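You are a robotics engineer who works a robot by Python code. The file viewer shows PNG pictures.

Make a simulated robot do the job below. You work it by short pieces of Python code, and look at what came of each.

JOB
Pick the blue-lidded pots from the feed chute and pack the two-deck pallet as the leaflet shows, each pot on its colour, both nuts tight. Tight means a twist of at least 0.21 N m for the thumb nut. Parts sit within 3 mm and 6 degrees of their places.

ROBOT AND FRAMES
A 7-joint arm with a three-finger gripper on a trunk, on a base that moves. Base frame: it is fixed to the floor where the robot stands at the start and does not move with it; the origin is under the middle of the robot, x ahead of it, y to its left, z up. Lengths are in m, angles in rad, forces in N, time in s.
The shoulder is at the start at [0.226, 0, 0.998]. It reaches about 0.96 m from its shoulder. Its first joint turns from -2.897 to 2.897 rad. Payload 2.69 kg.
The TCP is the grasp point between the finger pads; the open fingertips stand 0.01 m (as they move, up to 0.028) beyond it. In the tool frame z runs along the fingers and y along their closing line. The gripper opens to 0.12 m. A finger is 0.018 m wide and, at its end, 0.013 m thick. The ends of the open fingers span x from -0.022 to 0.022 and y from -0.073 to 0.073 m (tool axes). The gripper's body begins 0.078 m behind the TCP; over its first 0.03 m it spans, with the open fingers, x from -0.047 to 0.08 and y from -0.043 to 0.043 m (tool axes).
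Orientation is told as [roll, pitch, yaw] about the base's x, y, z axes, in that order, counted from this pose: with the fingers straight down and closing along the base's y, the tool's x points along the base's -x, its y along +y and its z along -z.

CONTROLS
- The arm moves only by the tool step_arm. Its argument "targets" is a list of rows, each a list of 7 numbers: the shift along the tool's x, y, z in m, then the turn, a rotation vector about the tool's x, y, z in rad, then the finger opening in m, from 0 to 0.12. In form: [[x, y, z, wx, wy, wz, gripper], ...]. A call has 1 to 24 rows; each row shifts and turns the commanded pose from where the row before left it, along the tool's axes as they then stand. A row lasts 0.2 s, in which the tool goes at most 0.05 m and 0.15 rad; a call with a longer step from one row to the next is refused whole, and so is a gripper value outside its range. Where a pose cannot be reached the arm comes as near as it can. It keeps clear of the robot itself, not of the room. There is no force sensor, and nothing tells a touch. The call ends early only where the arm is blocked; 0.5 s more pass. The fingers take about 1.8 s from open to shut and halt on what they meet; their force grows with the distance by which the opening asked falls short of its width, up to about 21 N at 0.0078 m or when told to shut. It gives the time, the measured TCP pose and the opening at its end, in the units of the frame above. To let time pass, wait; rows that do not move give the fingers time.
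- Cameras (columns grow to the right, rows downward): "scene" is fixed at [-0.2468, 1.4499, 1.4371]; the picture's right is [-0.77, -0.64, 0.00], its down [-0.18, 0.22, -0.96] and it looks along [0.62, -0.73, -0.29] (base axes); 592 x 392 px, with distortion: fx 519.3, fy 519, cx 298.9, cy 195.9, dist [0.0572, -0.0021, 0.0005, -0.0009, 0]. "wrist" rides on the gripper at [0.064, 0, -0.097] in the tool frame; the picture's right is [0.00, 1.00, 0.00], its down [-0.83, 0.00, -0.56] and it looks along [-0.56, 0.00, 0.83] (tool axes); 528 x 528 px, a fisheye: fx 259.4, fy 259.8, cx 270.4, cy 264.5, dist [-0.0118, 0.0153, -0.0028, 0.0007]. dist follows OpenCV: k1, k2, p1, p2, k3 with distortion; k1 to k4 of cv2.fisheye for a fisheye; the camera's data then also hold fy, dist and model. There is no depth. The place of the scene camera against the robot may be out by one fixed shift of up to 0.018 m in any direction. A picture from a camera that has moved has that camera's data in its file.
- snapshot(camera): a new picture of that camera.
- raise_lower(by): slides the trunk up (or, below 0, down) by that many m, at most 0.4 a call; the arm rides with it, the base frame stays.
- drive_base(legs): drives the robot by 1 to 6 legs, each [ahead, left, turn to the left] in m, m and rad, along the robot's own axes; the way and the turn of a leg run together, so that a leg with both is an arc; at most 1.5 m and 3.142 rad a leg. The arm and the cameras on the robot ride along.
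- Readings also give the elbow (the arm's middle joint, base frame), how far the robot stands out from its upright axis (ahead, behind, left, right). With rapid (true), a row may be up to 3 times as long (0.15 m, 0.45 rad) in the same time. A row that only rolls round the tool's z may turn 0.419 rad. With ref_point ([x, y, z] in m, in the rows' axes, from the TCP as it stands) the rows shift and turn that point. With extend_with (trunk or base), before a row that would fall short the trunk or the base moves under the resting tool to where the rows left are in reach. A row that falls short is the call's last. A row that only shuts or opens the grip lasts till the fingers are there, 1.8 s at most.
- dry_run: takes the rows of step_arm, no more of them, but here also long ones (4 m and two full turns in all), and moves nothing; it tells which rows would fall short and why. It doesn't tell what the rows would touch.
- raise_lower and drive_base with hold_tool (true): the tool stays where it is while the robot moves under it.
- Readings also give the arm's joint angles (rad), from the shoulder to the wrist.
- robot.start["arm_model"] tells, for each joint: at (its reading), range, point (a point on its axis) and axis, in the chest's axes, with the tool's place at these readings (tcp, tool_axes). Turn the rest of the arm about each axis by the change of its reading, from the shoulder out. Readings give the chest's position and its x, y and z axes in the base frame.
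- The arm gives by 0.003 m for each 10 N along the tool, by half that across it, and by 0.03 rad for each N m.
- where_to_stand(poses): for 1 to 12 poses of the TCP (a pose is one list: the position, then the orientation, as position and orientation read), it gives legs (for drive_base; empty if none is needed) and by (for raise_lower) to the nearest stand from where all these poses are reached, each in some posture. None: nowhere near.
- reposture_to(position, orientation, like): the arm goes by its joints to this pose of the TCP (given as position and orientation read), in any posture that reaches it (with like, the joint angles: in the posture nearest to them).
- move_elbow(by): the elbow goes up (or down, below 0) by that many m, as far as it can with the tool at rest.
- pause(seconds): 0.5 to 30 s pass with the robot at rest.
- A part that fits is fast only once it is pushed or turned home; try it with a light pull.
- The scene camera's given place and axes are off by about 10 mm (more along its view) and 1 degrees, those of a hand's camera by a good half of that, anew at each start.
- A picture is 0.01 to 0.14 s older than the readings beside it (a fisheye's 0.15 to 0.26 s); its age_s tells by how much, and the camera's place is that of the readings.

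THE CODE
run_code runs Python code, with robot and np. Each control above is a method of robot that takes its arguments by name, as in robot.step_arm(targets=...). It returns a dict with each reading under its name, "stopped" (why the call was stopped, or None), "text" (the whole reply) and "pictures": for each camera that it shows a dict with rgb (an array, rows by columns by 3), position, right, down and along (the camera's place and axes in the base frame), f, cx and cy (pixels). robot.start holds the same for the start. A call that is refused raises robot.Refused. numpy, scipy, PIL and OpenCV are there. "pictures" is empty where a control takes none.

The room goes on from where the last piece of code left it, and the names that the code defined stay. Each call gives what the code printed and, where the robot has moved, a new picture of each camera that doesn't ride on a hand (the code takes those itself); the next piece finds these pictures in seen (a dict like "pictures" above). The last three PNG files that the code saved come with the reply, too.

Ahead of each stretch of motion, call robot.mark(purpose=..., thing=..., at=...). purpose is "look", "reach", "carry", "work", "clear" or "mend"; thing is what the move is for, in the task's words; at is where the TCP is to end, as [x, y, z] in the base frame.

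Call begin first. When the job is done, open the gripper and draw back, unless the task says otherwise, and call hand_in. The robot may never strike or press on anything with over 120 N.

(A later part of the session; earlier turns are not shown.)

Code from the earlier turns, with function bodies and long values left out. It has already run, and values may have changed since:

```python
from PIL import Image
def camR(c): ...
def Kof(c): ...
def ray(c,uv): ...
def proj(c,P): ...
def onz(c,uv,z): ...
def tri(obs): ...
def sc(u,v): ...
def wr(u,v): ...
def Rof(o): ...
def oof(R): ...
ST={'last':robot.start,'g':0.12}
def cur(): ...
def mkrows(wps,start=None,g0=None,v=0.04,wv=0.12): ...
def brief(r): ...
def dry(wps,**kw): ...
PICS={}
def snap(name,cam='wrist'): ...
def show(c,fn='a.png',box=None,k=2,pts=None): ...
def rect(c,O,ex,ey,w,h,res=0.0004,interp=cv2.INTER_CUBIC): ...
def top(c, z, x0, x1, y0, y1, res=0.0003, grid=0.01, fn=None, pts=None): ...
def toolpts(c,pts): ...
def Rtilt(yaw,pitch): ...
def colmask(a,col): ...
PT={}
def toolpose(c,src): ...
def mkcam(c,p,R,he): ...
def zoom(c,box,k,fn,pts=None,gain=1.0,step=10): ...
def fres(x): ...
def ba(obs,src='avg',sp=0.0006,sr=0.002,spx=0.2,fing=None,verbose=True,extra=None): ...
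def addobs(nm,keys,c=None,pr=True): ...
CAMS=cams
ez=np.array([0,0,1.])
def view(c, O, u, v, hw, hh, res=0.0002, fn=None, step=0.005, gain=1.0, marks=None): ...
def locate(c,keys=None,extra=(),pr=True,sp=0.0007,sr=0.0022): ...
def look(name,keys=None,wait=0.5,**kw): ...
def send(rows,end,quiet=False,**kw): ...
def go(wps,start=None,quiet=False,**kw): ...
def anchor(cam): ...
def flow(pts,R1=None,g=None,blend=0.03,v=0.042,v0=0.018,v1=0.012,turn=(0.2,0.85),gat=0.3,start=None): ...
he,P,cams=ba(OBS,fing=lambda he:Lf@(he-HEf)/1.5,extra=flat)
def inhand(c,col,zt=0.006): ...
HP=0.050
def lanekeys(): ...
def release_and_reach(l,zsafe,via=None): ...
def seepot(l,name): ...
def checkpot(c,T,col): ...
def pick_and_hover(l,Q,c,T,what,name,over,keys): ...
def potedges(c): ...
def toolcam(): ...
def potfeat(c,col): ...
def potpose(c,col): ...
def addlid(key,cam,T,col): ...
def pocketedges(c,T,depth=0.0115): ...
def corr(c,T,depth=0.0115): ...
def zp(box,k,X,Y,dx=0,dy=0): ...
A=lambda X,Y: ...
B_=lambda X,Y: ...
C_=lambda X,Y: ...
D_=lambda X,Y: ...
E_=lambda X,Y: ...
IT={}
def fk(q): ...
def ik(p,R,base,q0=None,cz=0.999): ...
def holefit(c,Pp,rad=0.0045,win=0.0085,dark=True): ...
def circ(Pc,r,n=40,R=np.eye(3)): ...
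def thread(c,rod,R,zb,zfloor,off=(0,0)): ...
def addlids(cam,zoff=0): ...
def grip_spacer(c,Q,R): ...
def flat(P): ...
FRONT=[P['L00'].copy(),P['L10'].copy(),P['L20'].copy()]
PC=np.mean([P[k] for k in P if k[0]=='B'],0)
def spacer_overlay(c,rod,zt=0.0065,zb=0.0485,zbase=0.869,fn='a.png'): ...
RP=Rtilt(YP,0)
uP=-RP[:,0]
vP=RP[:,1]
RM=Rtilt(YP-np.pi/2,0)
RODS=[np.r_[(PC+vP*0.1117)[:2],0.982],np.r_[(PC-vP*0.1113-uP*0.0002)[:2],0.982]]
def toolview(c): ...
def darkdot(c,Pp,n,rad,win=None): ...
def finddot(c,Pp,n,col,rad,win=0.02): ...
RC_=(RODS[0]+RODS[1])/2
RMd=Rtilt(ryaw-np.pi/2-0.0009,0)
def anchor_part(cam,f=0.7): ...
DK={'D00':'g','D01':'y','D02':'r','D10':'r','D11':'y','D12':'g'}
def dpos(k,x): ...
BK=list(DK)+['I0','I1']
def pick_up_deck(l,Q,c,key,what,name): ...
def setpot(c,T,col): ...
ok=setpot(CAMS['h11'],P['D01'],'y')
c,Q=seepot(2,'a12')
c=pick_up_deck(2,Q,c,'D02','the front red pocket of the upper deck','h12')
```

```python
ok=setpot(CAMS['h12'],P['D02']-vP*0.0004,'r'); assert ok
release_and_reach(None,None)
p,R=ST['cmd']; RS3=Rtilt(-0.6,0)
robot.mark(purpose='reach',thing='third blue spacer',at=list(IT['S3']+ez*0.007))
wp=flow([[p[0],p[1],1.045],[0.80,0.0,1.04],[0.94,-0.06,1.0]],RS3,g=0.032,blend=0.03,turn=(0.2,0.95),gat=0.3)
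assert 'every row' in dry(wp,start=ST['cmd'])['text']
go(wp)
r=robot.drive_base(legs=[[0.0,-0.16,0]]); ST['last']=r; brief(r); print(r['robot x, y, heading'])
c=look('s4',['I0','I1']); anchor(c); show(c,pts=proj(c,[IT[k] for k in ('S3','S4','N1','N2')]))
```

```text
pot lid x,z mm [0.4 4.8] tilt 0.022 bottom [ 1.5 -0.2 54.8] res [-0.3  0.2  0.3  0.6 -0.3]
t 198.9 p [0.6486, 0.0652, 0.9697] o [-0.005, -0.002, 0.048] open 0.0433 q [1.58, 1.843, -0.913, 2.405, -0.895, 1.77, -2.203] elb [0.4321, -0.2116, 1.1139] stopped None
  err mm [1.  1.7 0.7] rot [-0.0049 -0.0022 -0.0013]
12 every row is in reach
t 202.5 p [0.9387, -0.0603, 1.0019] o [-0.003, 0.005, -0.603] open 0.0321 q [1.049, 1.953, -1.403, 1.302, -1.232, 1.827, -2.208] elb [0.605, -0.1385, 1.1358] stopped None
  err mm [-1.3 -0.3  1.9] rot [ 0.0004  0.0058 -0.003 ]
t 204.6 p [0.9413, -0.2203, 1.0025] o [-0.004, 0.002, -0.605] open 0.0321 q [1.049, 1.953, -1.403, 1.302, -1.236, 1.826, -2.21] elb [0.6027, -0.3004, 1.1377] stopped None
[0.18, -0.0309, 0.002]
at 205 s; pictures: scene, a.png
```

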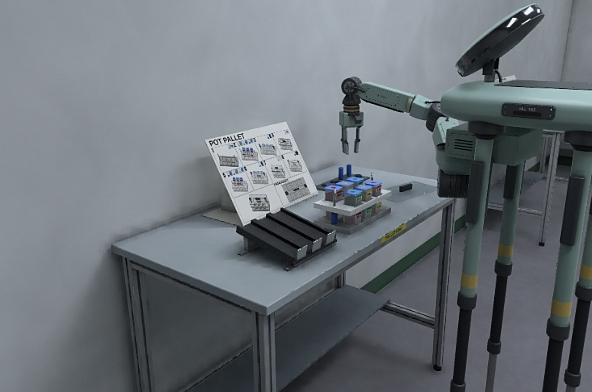

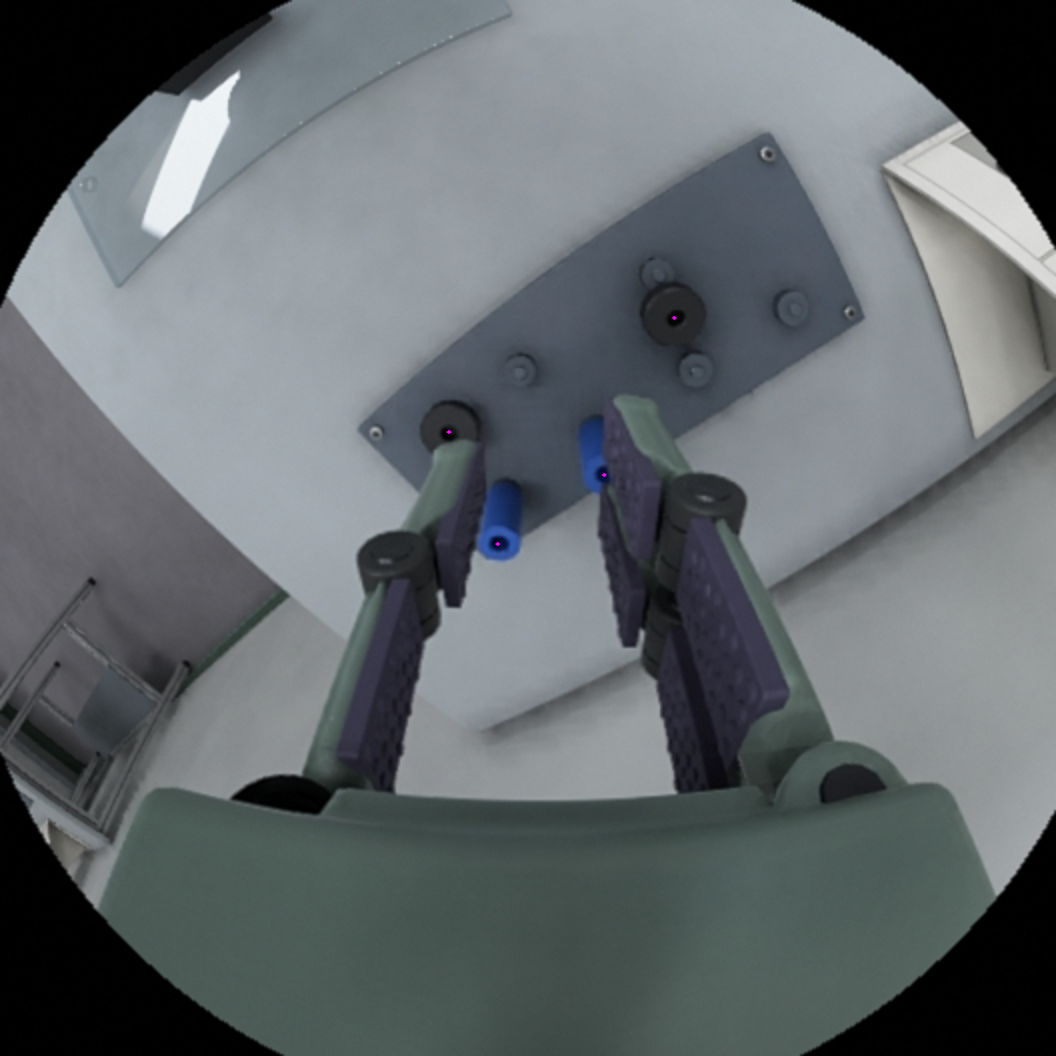

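```python
Q=IT['S3']
go(flow([Q+ez*0.07,Q+ez*0.042],RS3,blend=0.02,v=0.03))
c=look('s5',[]); Q,_=holefit(c,Q); print(Q,Q-IT['S3']); show(c,'b.png')
assert np.linalg.norm(Q-IT['S3'])<0.003
G=grip_spacer(c,Q,RS3)
H=RODS[0]+ez*(0.048+0.011)
robot.mark(purpose='carry',thing='blue spacer onto the left rod',at=[H[0],H[1],0.974])
wp=flow([G+ez*0.085,[0.86,-0.03,1.055],H+ez*0.02,H],RP,blend=[0.045,0.05,0.017],v0=0.012,turn=(0.15,0.88))
assert 'every row' in dry(wp,start=ST['cmd'])['text']
go(wp); c=look('r5',['I0','I1']); show(c,'c.png',pts=proj(c,RODS)); spacer_overlay(c,RODS[0],0.007,0.0485,0.9265)
```

```text
t 206.4 p [0.9851, -0.2201, 0.9476] o [-0.004, 0.002, -0.605] open 0.0321 q [0.935, 1.874, -1.491, 1.182, -1.318, 1.761, -2.255] elb [0.6377, -0.2853, 1.1085] stopped None
  err mm [-1.5 -0.5  2.1] rot [-0.0022  0.0039 -0.005 ]
[ 0.9854 -0.2186  0.9035] [-0.0012  0.001   0.    ]
t 208.9 p [0.9856, -0.2194, 0.9119] o [0.006, 0.0, -0.604] open 0.0194 q [0.96, 1.827, -1.51, 1.241, -1.342, 1.705, -2.231] elb [0.6362, -0.2935, 1.0914] stopped None
  err mm [-0.3 -0.5  1.4] rot [ 0.0049 -0.0034 -0.004 ]
18 every row is in reach
t 213.0 p [0.674, 0.2382, 1.0429] o [0.005, -0.001, 0.044] open 0.0194 q [0.356, 2.054, -1.096, 1.92, -0.942, 1.787, -1.431] elb [0.709, -0.1093, 1.177] stopped None
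  err mm [ 0.  -0.1  1.9] rot [ 0.005  -0.0008 -0.0053]
locate ['I0'] d [ 0.1  0.2 -0.1  0.6  0.2  0.8] rms 0.09 tcp [0.6743 0.2381 1.0419] [ 0.0055 -0.0015  0.0482]
at 213 s; pictures: scene, b.png, c.png, a.png
```

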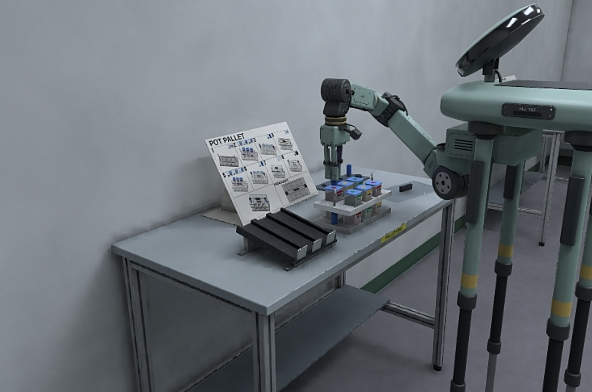

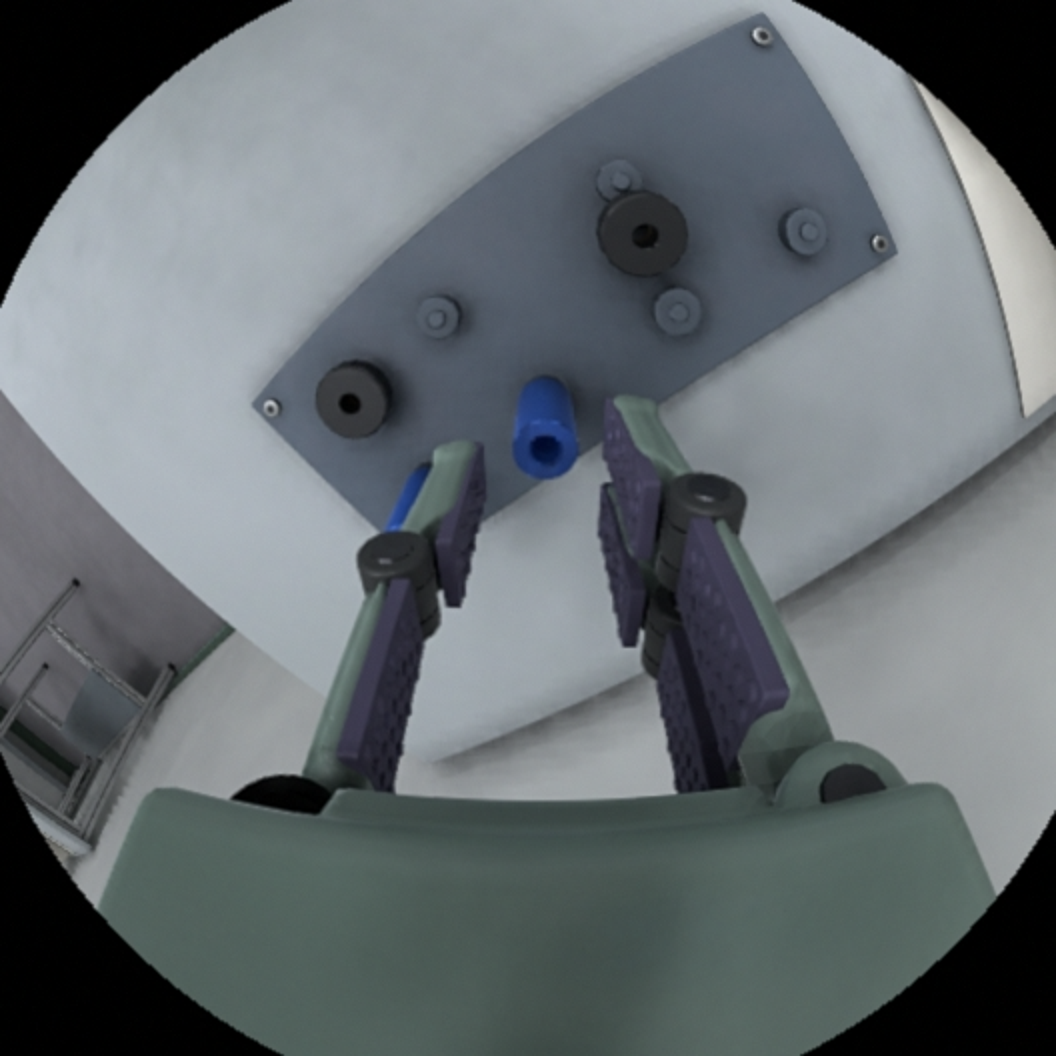

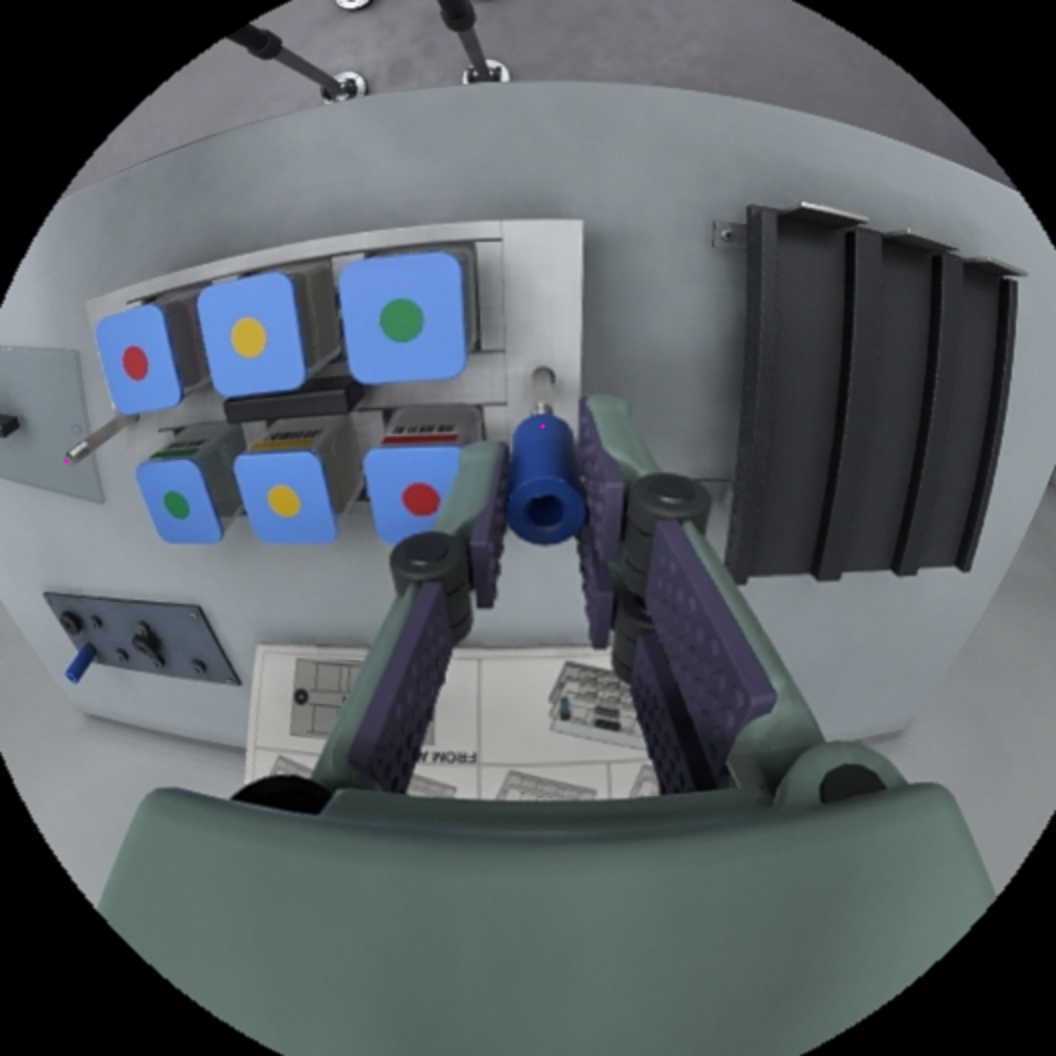

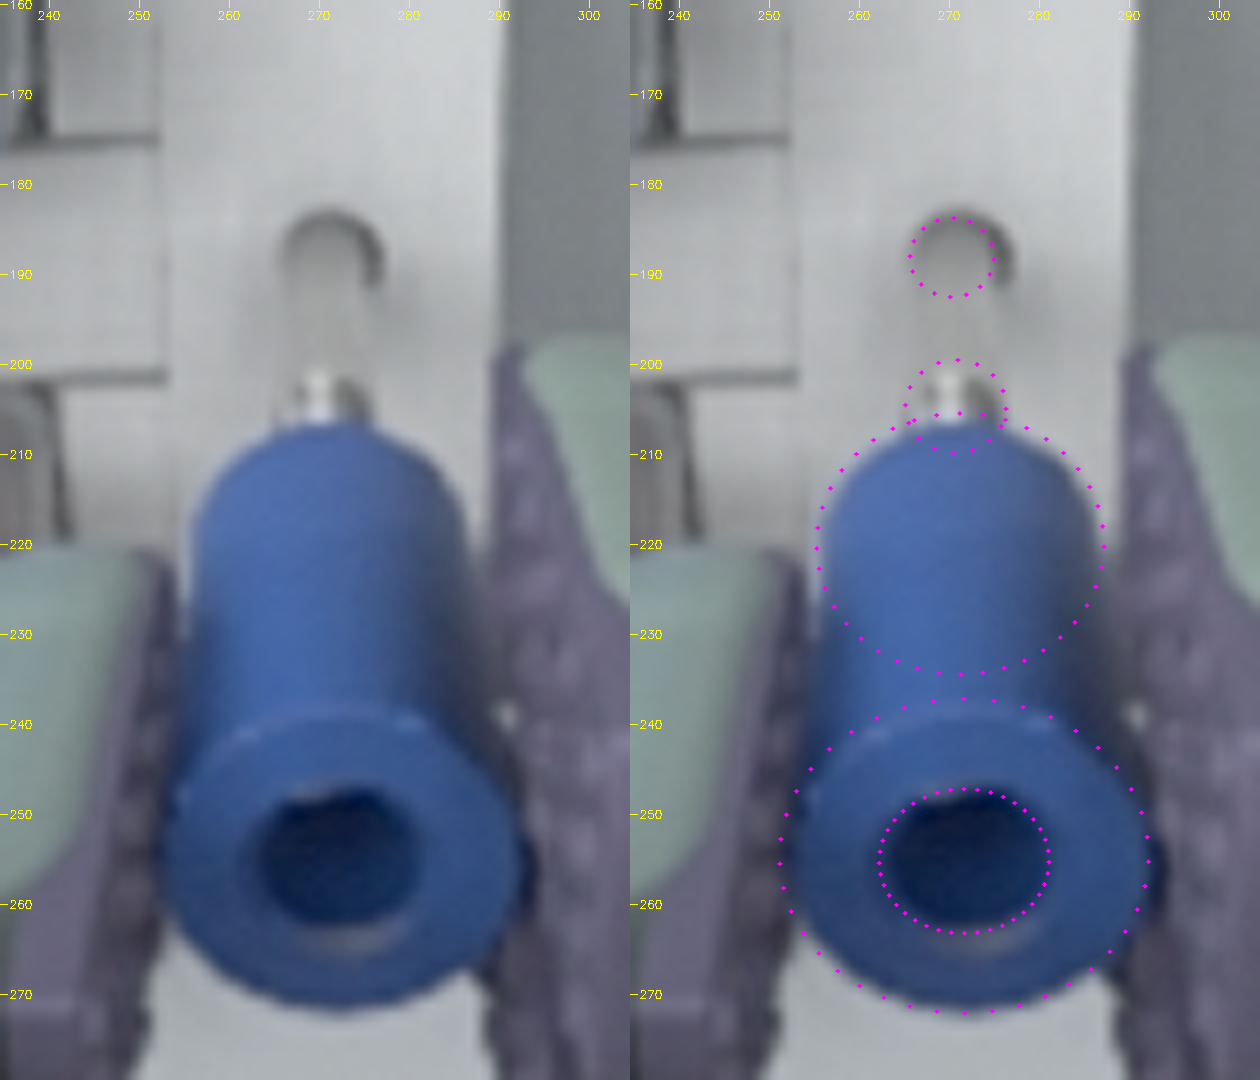

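```python
for k in DK: addlid('U'+k[1:],CAMS['r5'],P[k],DK[k]); PT['U'+k[1:]]['sd']=0.5
ok=thread(CAMS['r5'],RODS[0]+vP*0.0001,RP,0.0498,0.9265,off=(-0.0009,0)); print(ok); assert ok
c=look('r6',BK); show(c,'c.png')
p,R=ST['cmd']; RS4=Rtilt(-0.9,0)
robot.mark(purpose='clear',thing='spacer on the left rod',at=[p[0],p[1],1.04])
go([dict(g=0.028)],quiet=True)
Q=IT['S4']+[-0.0008,0.0007,0]
robot.mark(purpose='reach',thing='fourth blue spacer',at=list(Q+ez*0.007))
wp=flow([[p[0],p[1],1.045],[0.85,-0.05,1.04],Q+ez*0.085,Q+ez*0.042],RS4,g=0.032,blend=[0.028,0.05,0.025],turn=(0.2,0.85),v=0.046)
assert 'every row' in dry(wp,start=ST['cmd'])['text']
go(wp); c=look('s6',[]); Q,_=holefit(c,Q); print(Q,Q-IT['S4']); show(c,'b.png')
```

```text
U00 lid offset [1.8 0.8]
U01 lid offset [1.2 0.9]
U02 lid offset [2.2 0.5]
U10 lid offset [2.6 0. ]
U11 lid offset [ 1.6 -0.6]
U12 lid offset [ 1.3 -1.7]
t 214.5 p [0.672, 0.2375, 1.0218] o [-0.003, -0.006, 0.046] open 0.0194 q [0.358, 2.037, -1.126, 1.967, -0.969, 1.758, -1.412] elb [0.712, -0.111, 1.1723] stopped None
  err mm [-1.1 -0.8  0. ] rot [-0.0027 -0.0061 -0.0033]
t 215.6 p [0.6726, 0.2369, 0.9766] o [-0.001, -0.008, 0.047] open 0.0194 q [0.365, 1.983, -1.194, 2.053, -1.038, 1.688, -1.389] elb [0.7198, -0.1138, 1.1549] stopped None
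  err mm [-0.5 -1.4  1.1] rot [-0.0006 -0.008  -0.0023]
True
locate ['I0', 'U00', 'U11', 'U12', 'U01', 'U02'] d [ 0.6  0.1  0.   0.2 -0.6  0.8] rms 0.06 tcp [0.6733 0.2378 0.9755] [-0.0019 -0.0061  0.0485]
18 every row is in reach
t 220.9 p [0.9884, -0.2796, 0.9482] o [-0.003, -0.002, -0.895] open 0.0325 q [0.944, 1.817, -1.421, 1.044, -1.435, 1.82, -2.108] elb [0.6426, -0.2898, 1.0901] stopped None
  err mm [-0.5 -0.5  3. ] rot [-0.0034  0.0011  0.005 ]
[ 0.9883 -0.2792  0.9032] [-0.0014  0.0006  0.    ]
at 221 s; pictures: scene, c.png, b.png
```

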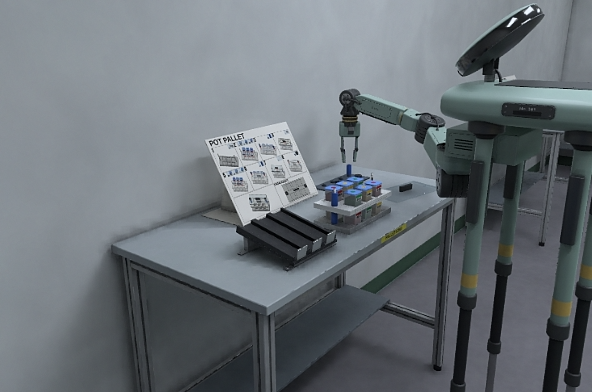

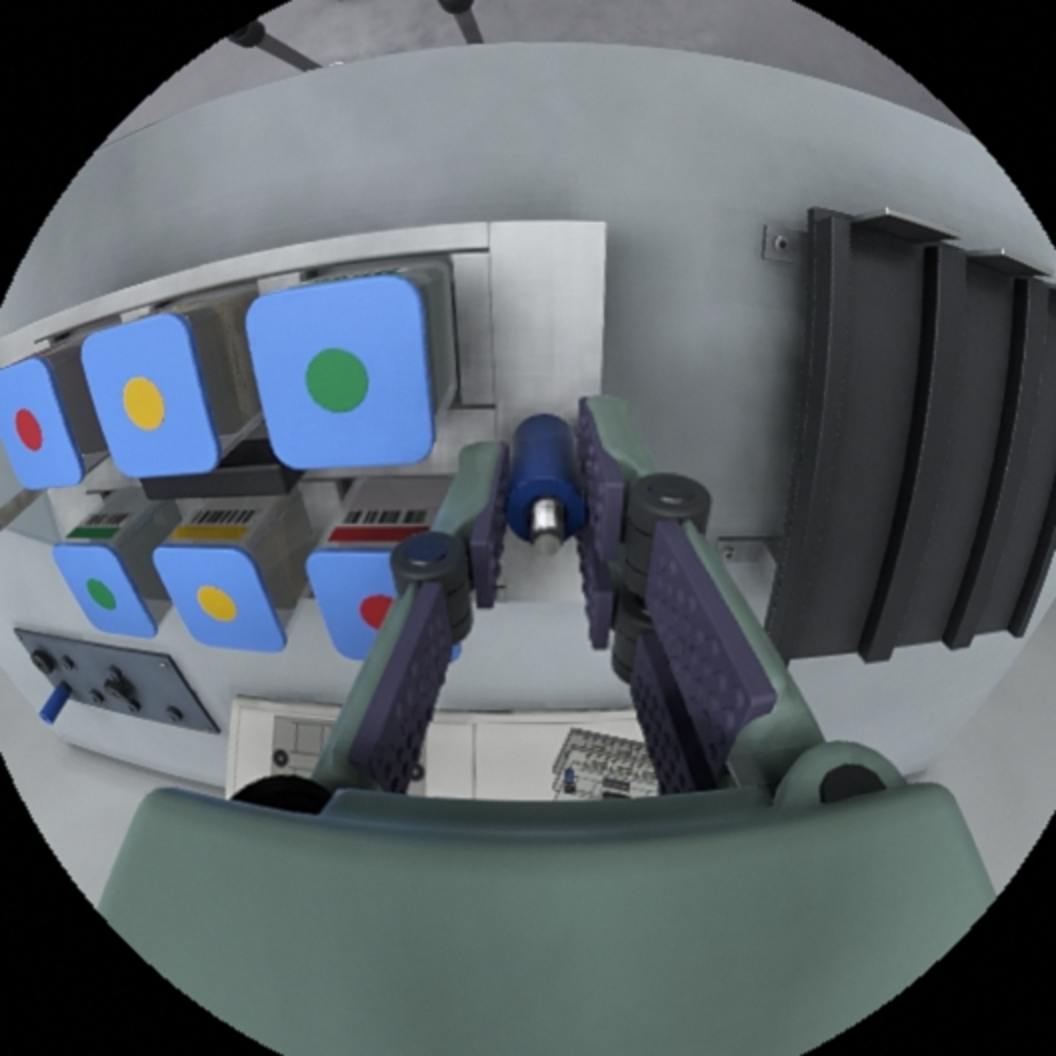

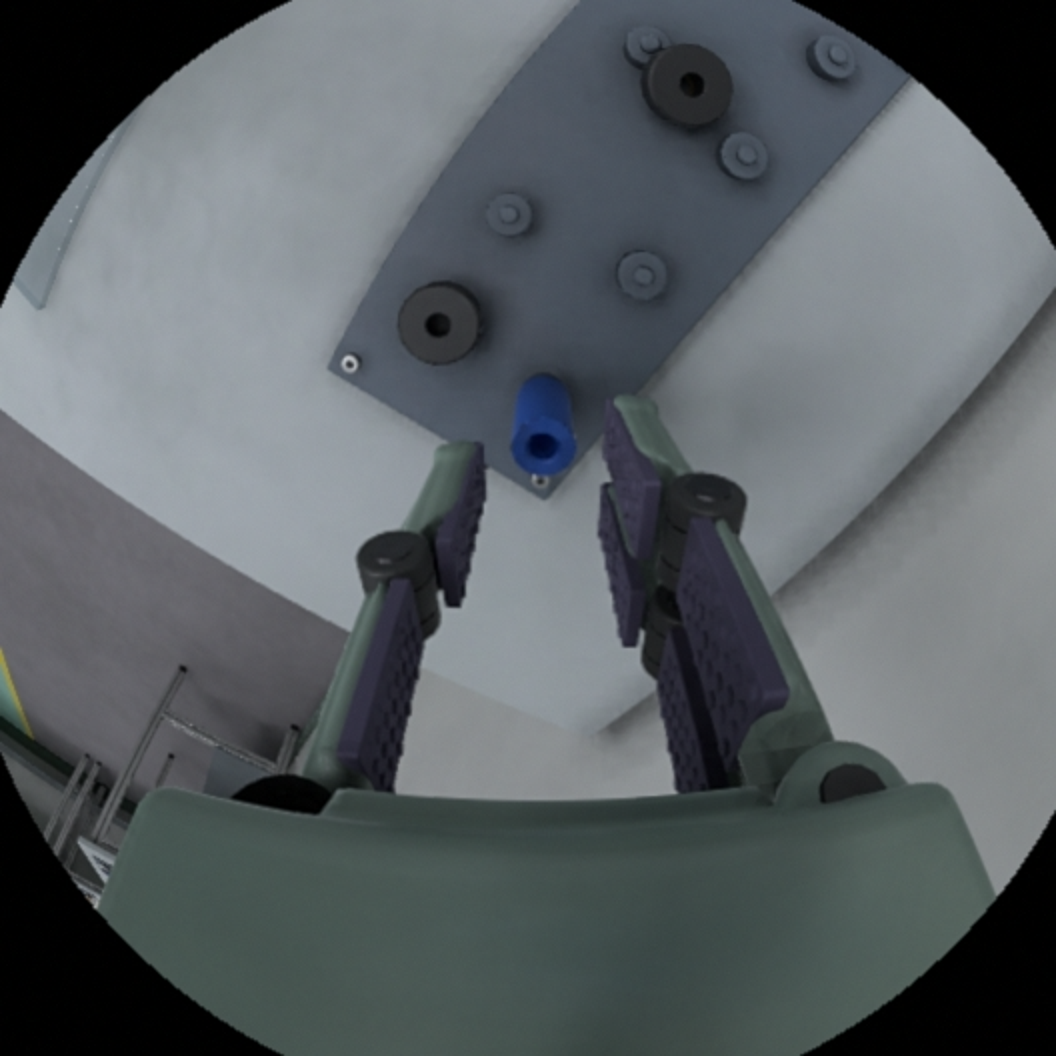

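```python
assert np.linalg.norm(Q-IT['S4'])<0.003
G=grip_spacer(CAMS['s6'],Q,RS4)
H=RODS[1]+ez*(0.048+0.011)
robot.mark(purpose='carry',thing='blue spacer onto the right rod',at=[H[0],H[1],0.975])
wp=flow([G+ez*0.085,[0.86,-0.15,1.055],H+ez*0.02,H],RM,blend=[0.045,0.05,0.017],v0=0.012,turn=(0.15,0.88))
assert 'every row' in dry(wp,start=ST['cmd'])['text']
go(wp); c=look('r7',['I0','I1']); show(c,'c.png',pts=proj(c,RODS)); spacer_overlay(c,RODS[1],0.0075,0.049,0.9265)
```

```text
t 223.6 p [0.9874, -0.2814, 0.9102] o [0.005, -0.004, -0.907] open 0.0191 q [0.977, 1.765, -1.442, 1.112, -1.454, 1.765, -2.073] elb [0.6355, -0.302, 1.0704] stopped None
  err mm [-1.2 -1.8 -0. ] rot [-0.     -0.0064 -0.007 ]
15 every row is in reach
t 227.0 p [0.6844, 0.0177, 1.0407] o [0.003, -0.001, -1.523] open 0.0191 q [1.159, 2.028, -0.89, 2.176, -0.798, 1.785, -0.346] elb [0.5566, -0.3048, 1.1715] stopped None
  err mm [-0.4  2.2 -0.3] rot [-0.0009 -0.003  -0.0015]
locate ['I0'] d [-0.   0.  -0.   0.1  0.1  0.1] rms 0.01 tcp [0.6847 0.0175 1.0402] [ 0.0033 -0.0009 -1.5208]
at 228 s; pictures: scene, c.png, a.png
```

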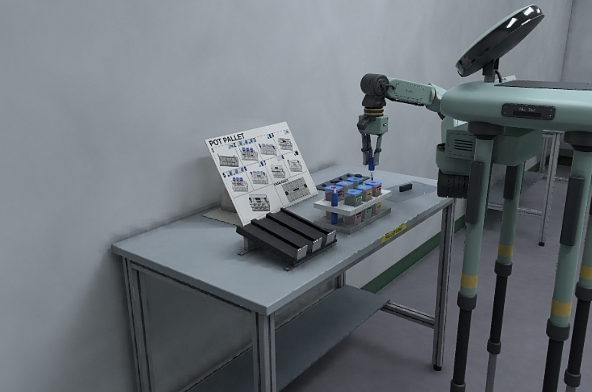

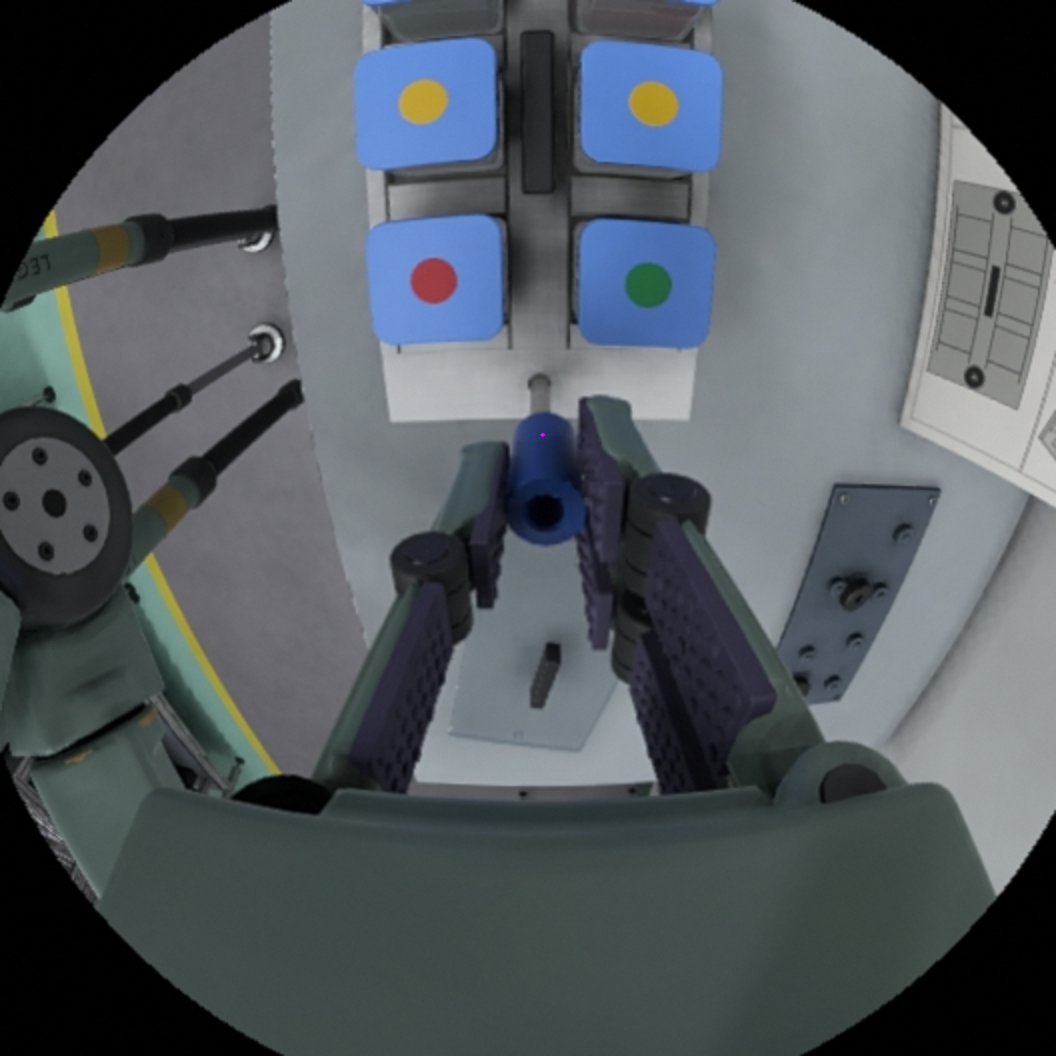

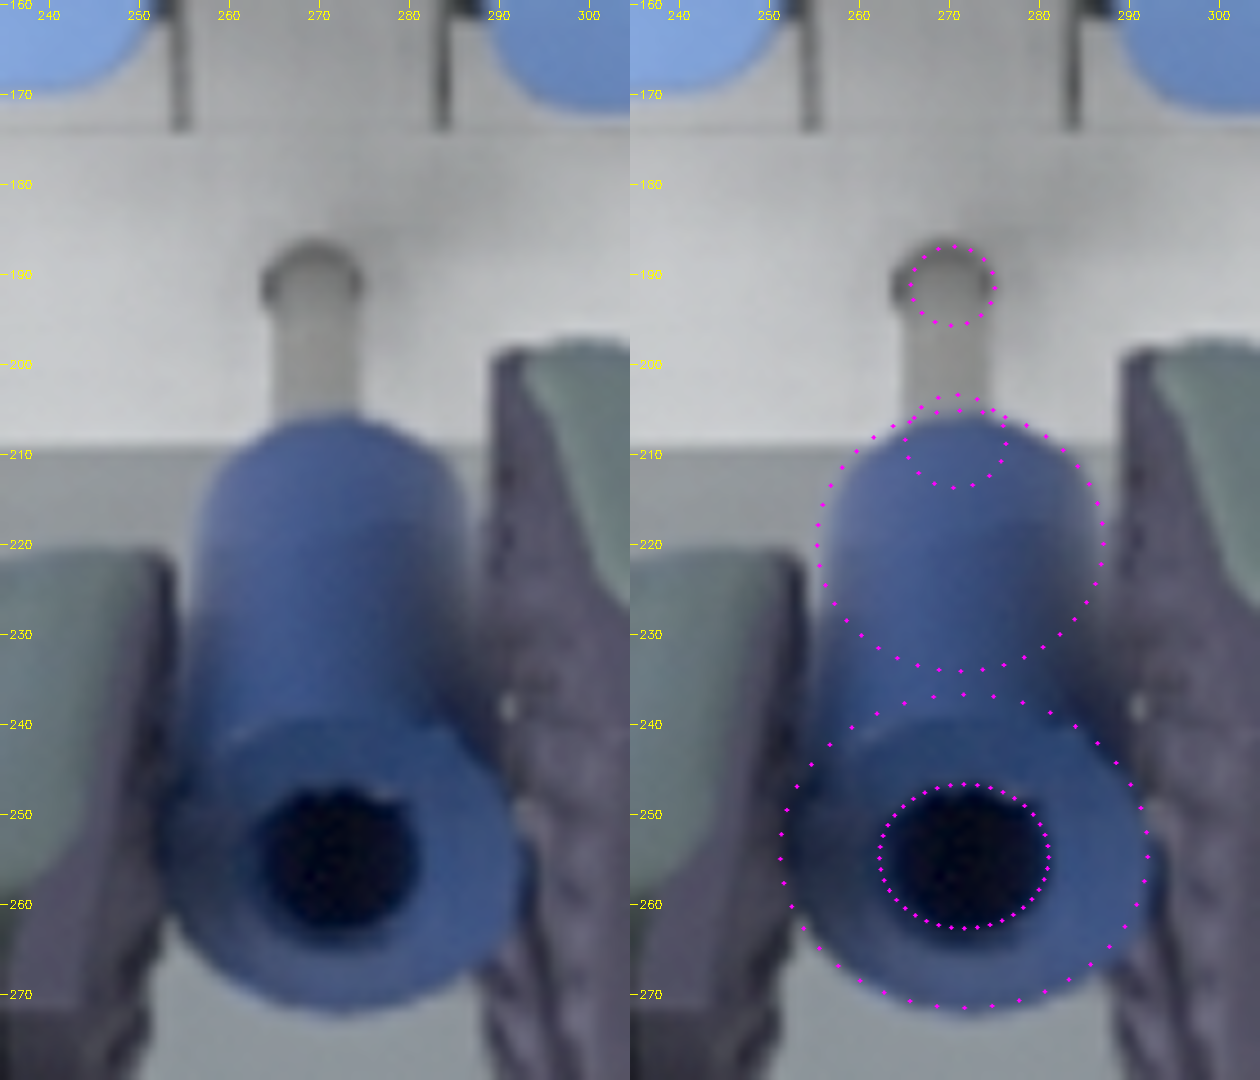

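```python
def thread(c,rod,R,zb,zfloor,off=(0,0)):
    anchor_part(c,0.65); xy=rod[:2]-(R@np.array([off[0],off[1],0]))[:2]; z0=rod[2]+zb
    r=go([dict(p=[*xy,z0+0.005],R=R),dict(p=[*xy,z0+0.001]),dict(p=[*xy,z0-0.004]),dict(p=[*xy,z0-0.010])])
    if r['position'][2]-(z0-0.010)>0.004: print('resists'); return False
    r=go(flow([[*xy,zfloor+zb-0.0008]],v=0.03,v0=0.014,v1=0.006))
    return r['position'][2]-(zfloor+zb)<0.003
ok=thread(CAMS['r7'],RODS[1]-uP*0.0007,RM,0.049,0.9265,off=(-0.0004,0.0002)); print(ok)
c=look('r8',['I0','I1']); show(c,'c.png')
s0=CAMS['s0']
h0,e=tri([(s0,wr(736,289)),(CAMS['h12'],wr(217,483)),(CAMS['h7'],wr(185,381)),(CAMS['h4'],wr(167,537))]); print(h0,e)
h1,e=tri([(s0,wr(283,288)),(CAMS['h12'],wr(8,440)),(CAMS['r7'],wr(518,734))]); print(h1,e)
print(np.linalg.norm(h0-h1),np.arctan2(-(h0-h1)[0],(h0-h1)[1]))
print('handle',tri([(s0,wr(574,277)),(CAMS['h12'],wr(108,476)),(CAMS['r7'],wr(553,658))]))
```

```text
t 228.7 p [0.684, 0.0149, 1.0202] o [0.003, -0.001, -1.523] open 0.0191 q [1.168, 2.002, -0.918, 2.224, -0.829, 1.756, -0.34] elb [0.5551, -0.3112, 1.1674] stopped None
  err mm [ 0.2 -1.  -0.8] rot [-0.0009 -0.003  -0.0015]
t 229.7 p [0.6848, 0.0142, 0.9743] o [0.001, -0.003, -1.523] open 0.0191 q [1.169, 1.955, -1.005, 2.318, -0.909, 1.684, -0.319] elb [0.56, -0.3195, 1.151] stopped None
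  err mm [ 1.  -1.7 -0.4] rot [-0.0029 -0.0011 -0.0015]
True
[ 0.7204 -0.1358  0.8505] [array([-0.3, -0.2]), array([ 0.2, -0.4]), array([ 0.5, -0.3]), array([-0.5,  1. ])]
[ 0.6798 -0.3555  0.851 ] [array([ 0.4, -0.2]), array([-0.3, -0.6]), array([0.6, 0.2])]
0.22346816191256816 -0.18268539529292394
handle (array([ 0.7048, -0.2153,  0.8705]), [array([-0.1, -0.4]), array([-0.6,  0.3]), array([ 0.2, -0.6])])
at 230 s; pictures: scene, c.png
```

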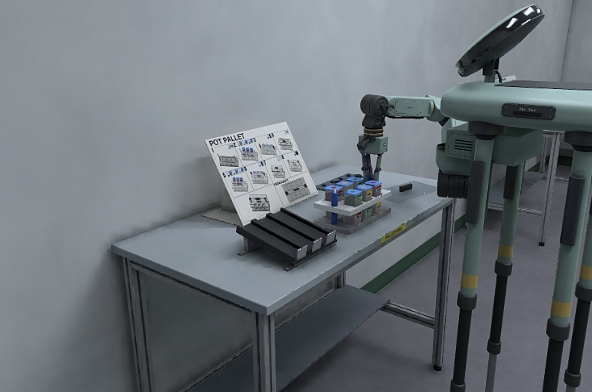

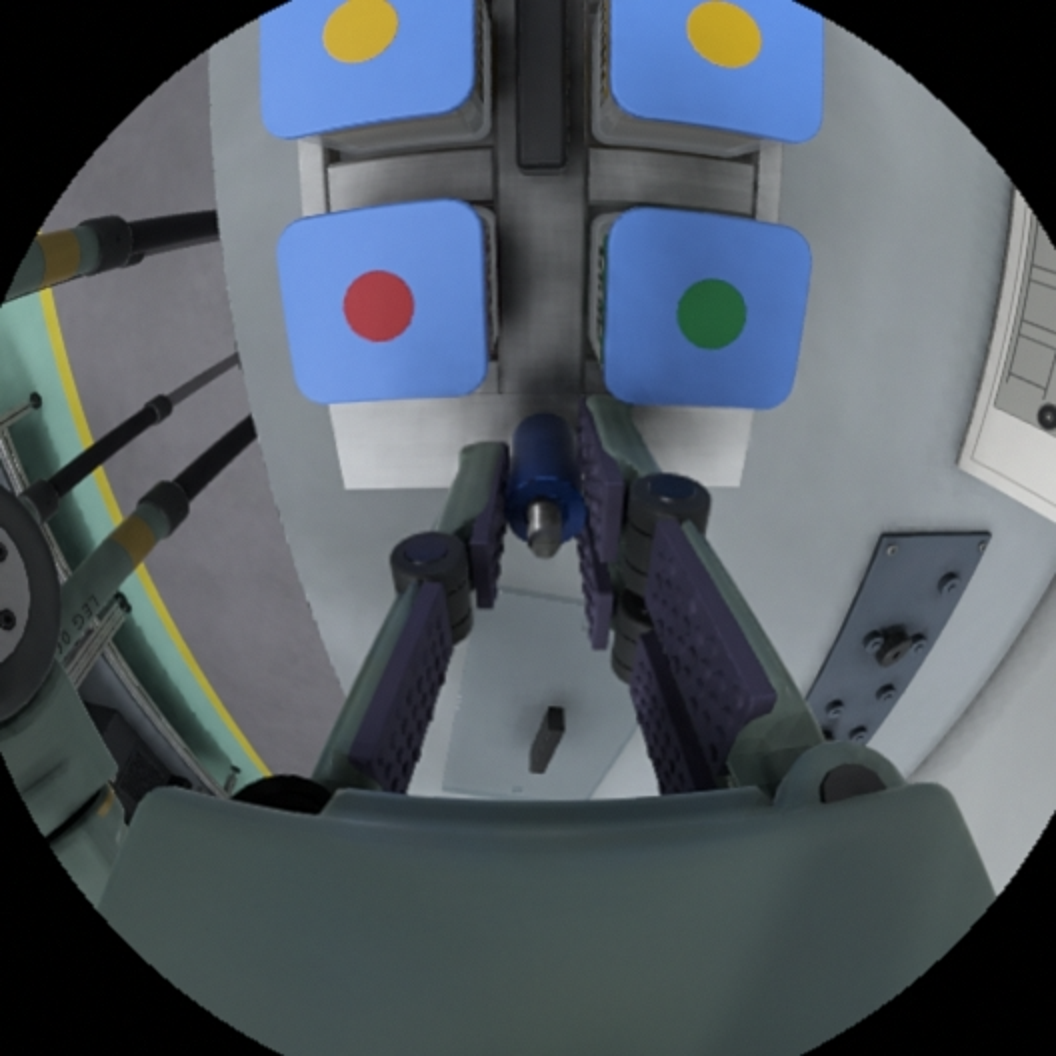

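```python
CC=np.r_[((h0+h1)/2)[:2],0.851]; cyaw=-0.1827; RCv=Rtilt(cyaw-np.pi/2,0)
p,R=ST['cmd']
robot.mark(purpose='clear',thing='spacer on the right rod',at=[p[0],p[1],1.035])
go([dict(g=0.028)],quiet=True)
robot.mark(purpose='reach',thing='clear cover, by its handle',at=[CC[0],CC[1],0.882])
wp=flow([[p[0],p[1],1.04],[0.695,-0.12,1.025],CC+ez*0.12,CC+ez*0.08],RCv,g=0.032,blend=[0.025,0.05,0.025],turn=(0.25,0.85))
assert 'every row' in dry(wp+[dict(p=CC+ez*0.031)],start=ST['cmd'])['text']
go(wp); c=look('c1',['I0','I1']); uC2=-RCv[:,0]; vC2=RCv[:,1]
show(c,pts=proj(c,[CC-uC2*0.1115,CC+uC2*0.1115]))
a=view(c,CC-uC2*0.1115,uC2,vC2,0.012,0.012,0.00005,marks=[('c',0,0,0.0049)]); b=view(c,CC+uC2*0.1115,uC2,vC2,0.012,0.012,0.00005,marks=[('c',0,0,0.0049)])
Image.fromarray(np.hstack([a,b])).save('b.png')
```

```text
13 every row is in reach
t 233.6 p [0.6996, -0.2469, 0.93] o [0.006, 0.003, -1.762] open 0.0326 q [1.777, 1.801, -1.197, 2.166, -1.168, 1.731, -0.913] elb [0.368, -0.3771, 1.0928] stopped None
  err mm [-0.5 -1.3 -1. ] rot [ 0.0018 -0.0065 -0.0085]
at 234 s; pictures: scene, a.png, b.png
```

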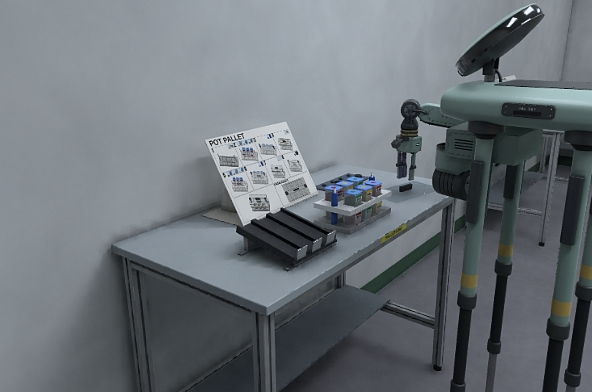

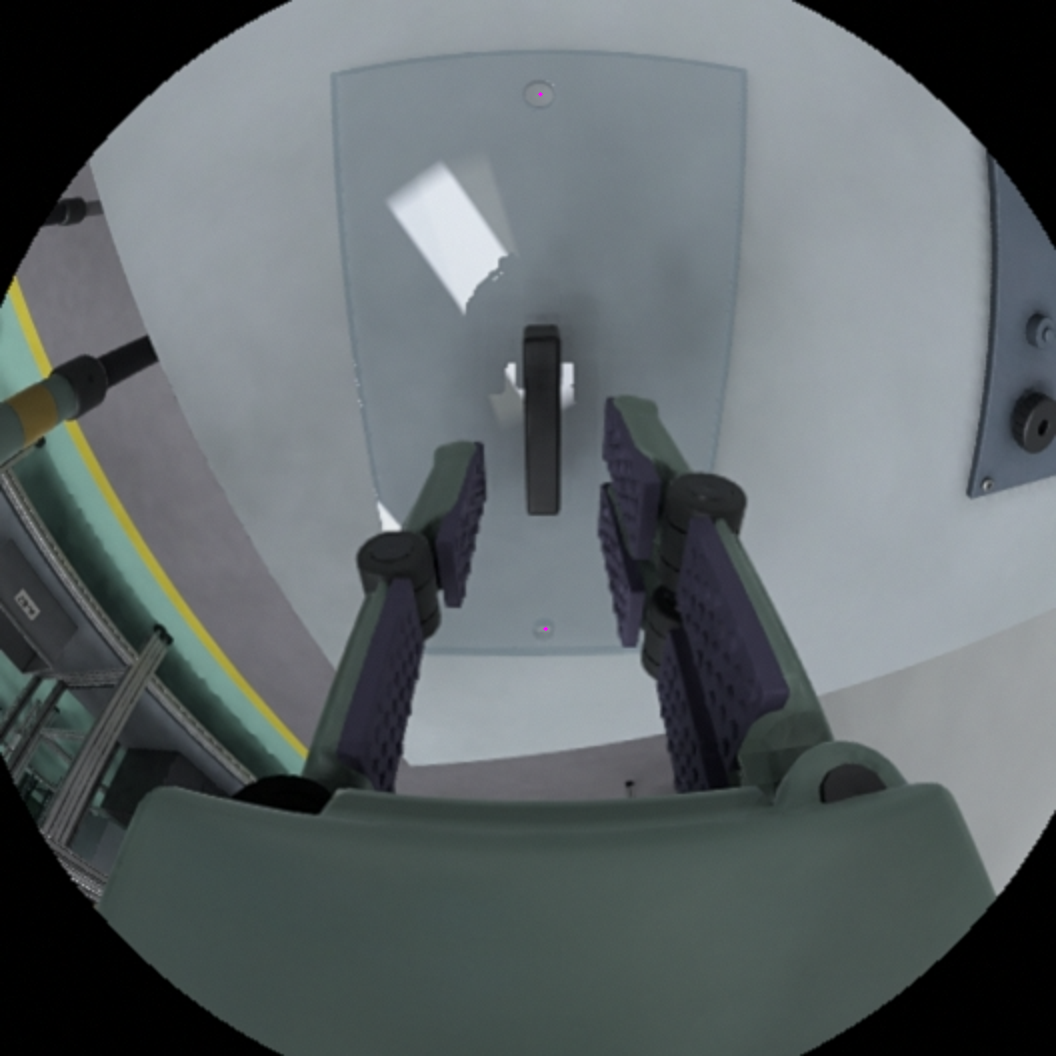

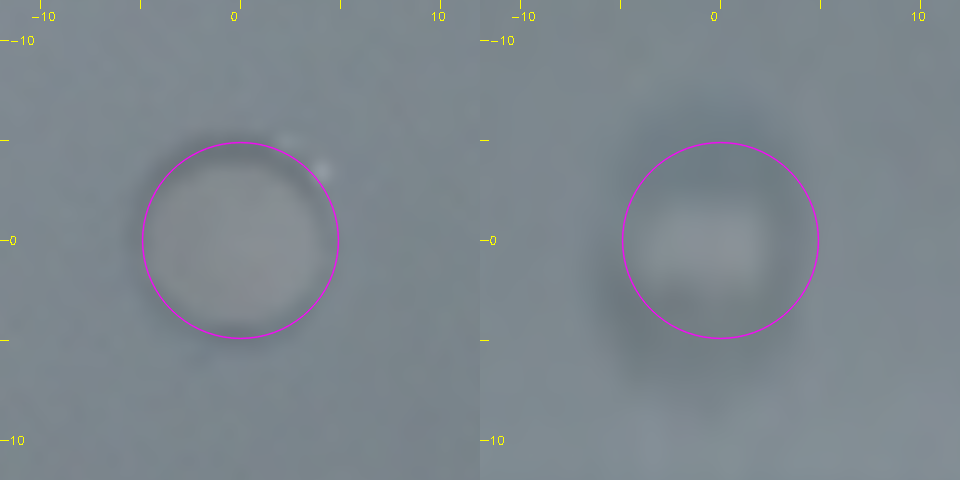

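```python
anchor_part(CAMS['c1'],0.8); G=CC-vC2*0.0006+ez*0.0315
go(flow([G+ez*0.025,G],RCv,blend=0.01,v=0.025,v1=0.008,turn=(0,0.5)),quiet=True)
r=go([dict(g=0.0)]); assert 0.008<r['opening']<0.014
c=snap('c2'); show(c,'b.png')
robot.mark(purpose='carry',thing='clear cover onto the rods',at=[PC[0],PC[1],1.002])
H=RC_+ez*(0.0345+0.009)
wp=flow([G+ez*0.03,[0.698,-0.22,1.045],H+ez*0.022,H],RMd,blend=[0.015,0.05,0.02],v0=0.008,v1=0.007,turn=(0.2,0.85))
assert 'every row' in dry(wp,start=ST['cmd'])['text']
go(wp); c=look('c3',['I0','I1']); print(c['tp']-H,oof(c['tR'])-oof(RMd)); show(c,pts=proj(c,RODS))
```

```text
t 235.7 p [0.6993, -0.2457, 0.8834] o [-0.003, 0.0, -1.759] open 0.0118 q [1.775, 1.749, -1.297, 2.218, -1.26, 1.679, -0.897] elb [0.3695, -0.3819, 1.0711] stopped None
  err mm [-0.2 -0.2  0.9] rot [ 0.0006  0.0029 -0.0055]
16 every row is in reach
t 239.3 p [0.6815, 0.1265, 1.0263] o [-0.002, -0.001, -1.524] open 0.0118 q [0.764, 2.042, -0.998, 2.124, -0.862, 1.744, -0.051] elb [0.6526, -0.226, 1.1761] stopped None
  err mm [ 2.1 -0.4  0.8] rot [-0.0011  0.002  -0.0007]
locate ['I0', 'I1'] d [-0.  -0.  -0.1  0.1  0.4 -0. ] rms 0.07 tcp [0.6818 0.1263 1.0257] [-0.0027  0.0022 -1.5223]
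[ 0.0025 -0.0006  0.0002] [-0.0027  0.0022  0.001 ]
at 240 s; pictures: scene, b.png, a.png
```

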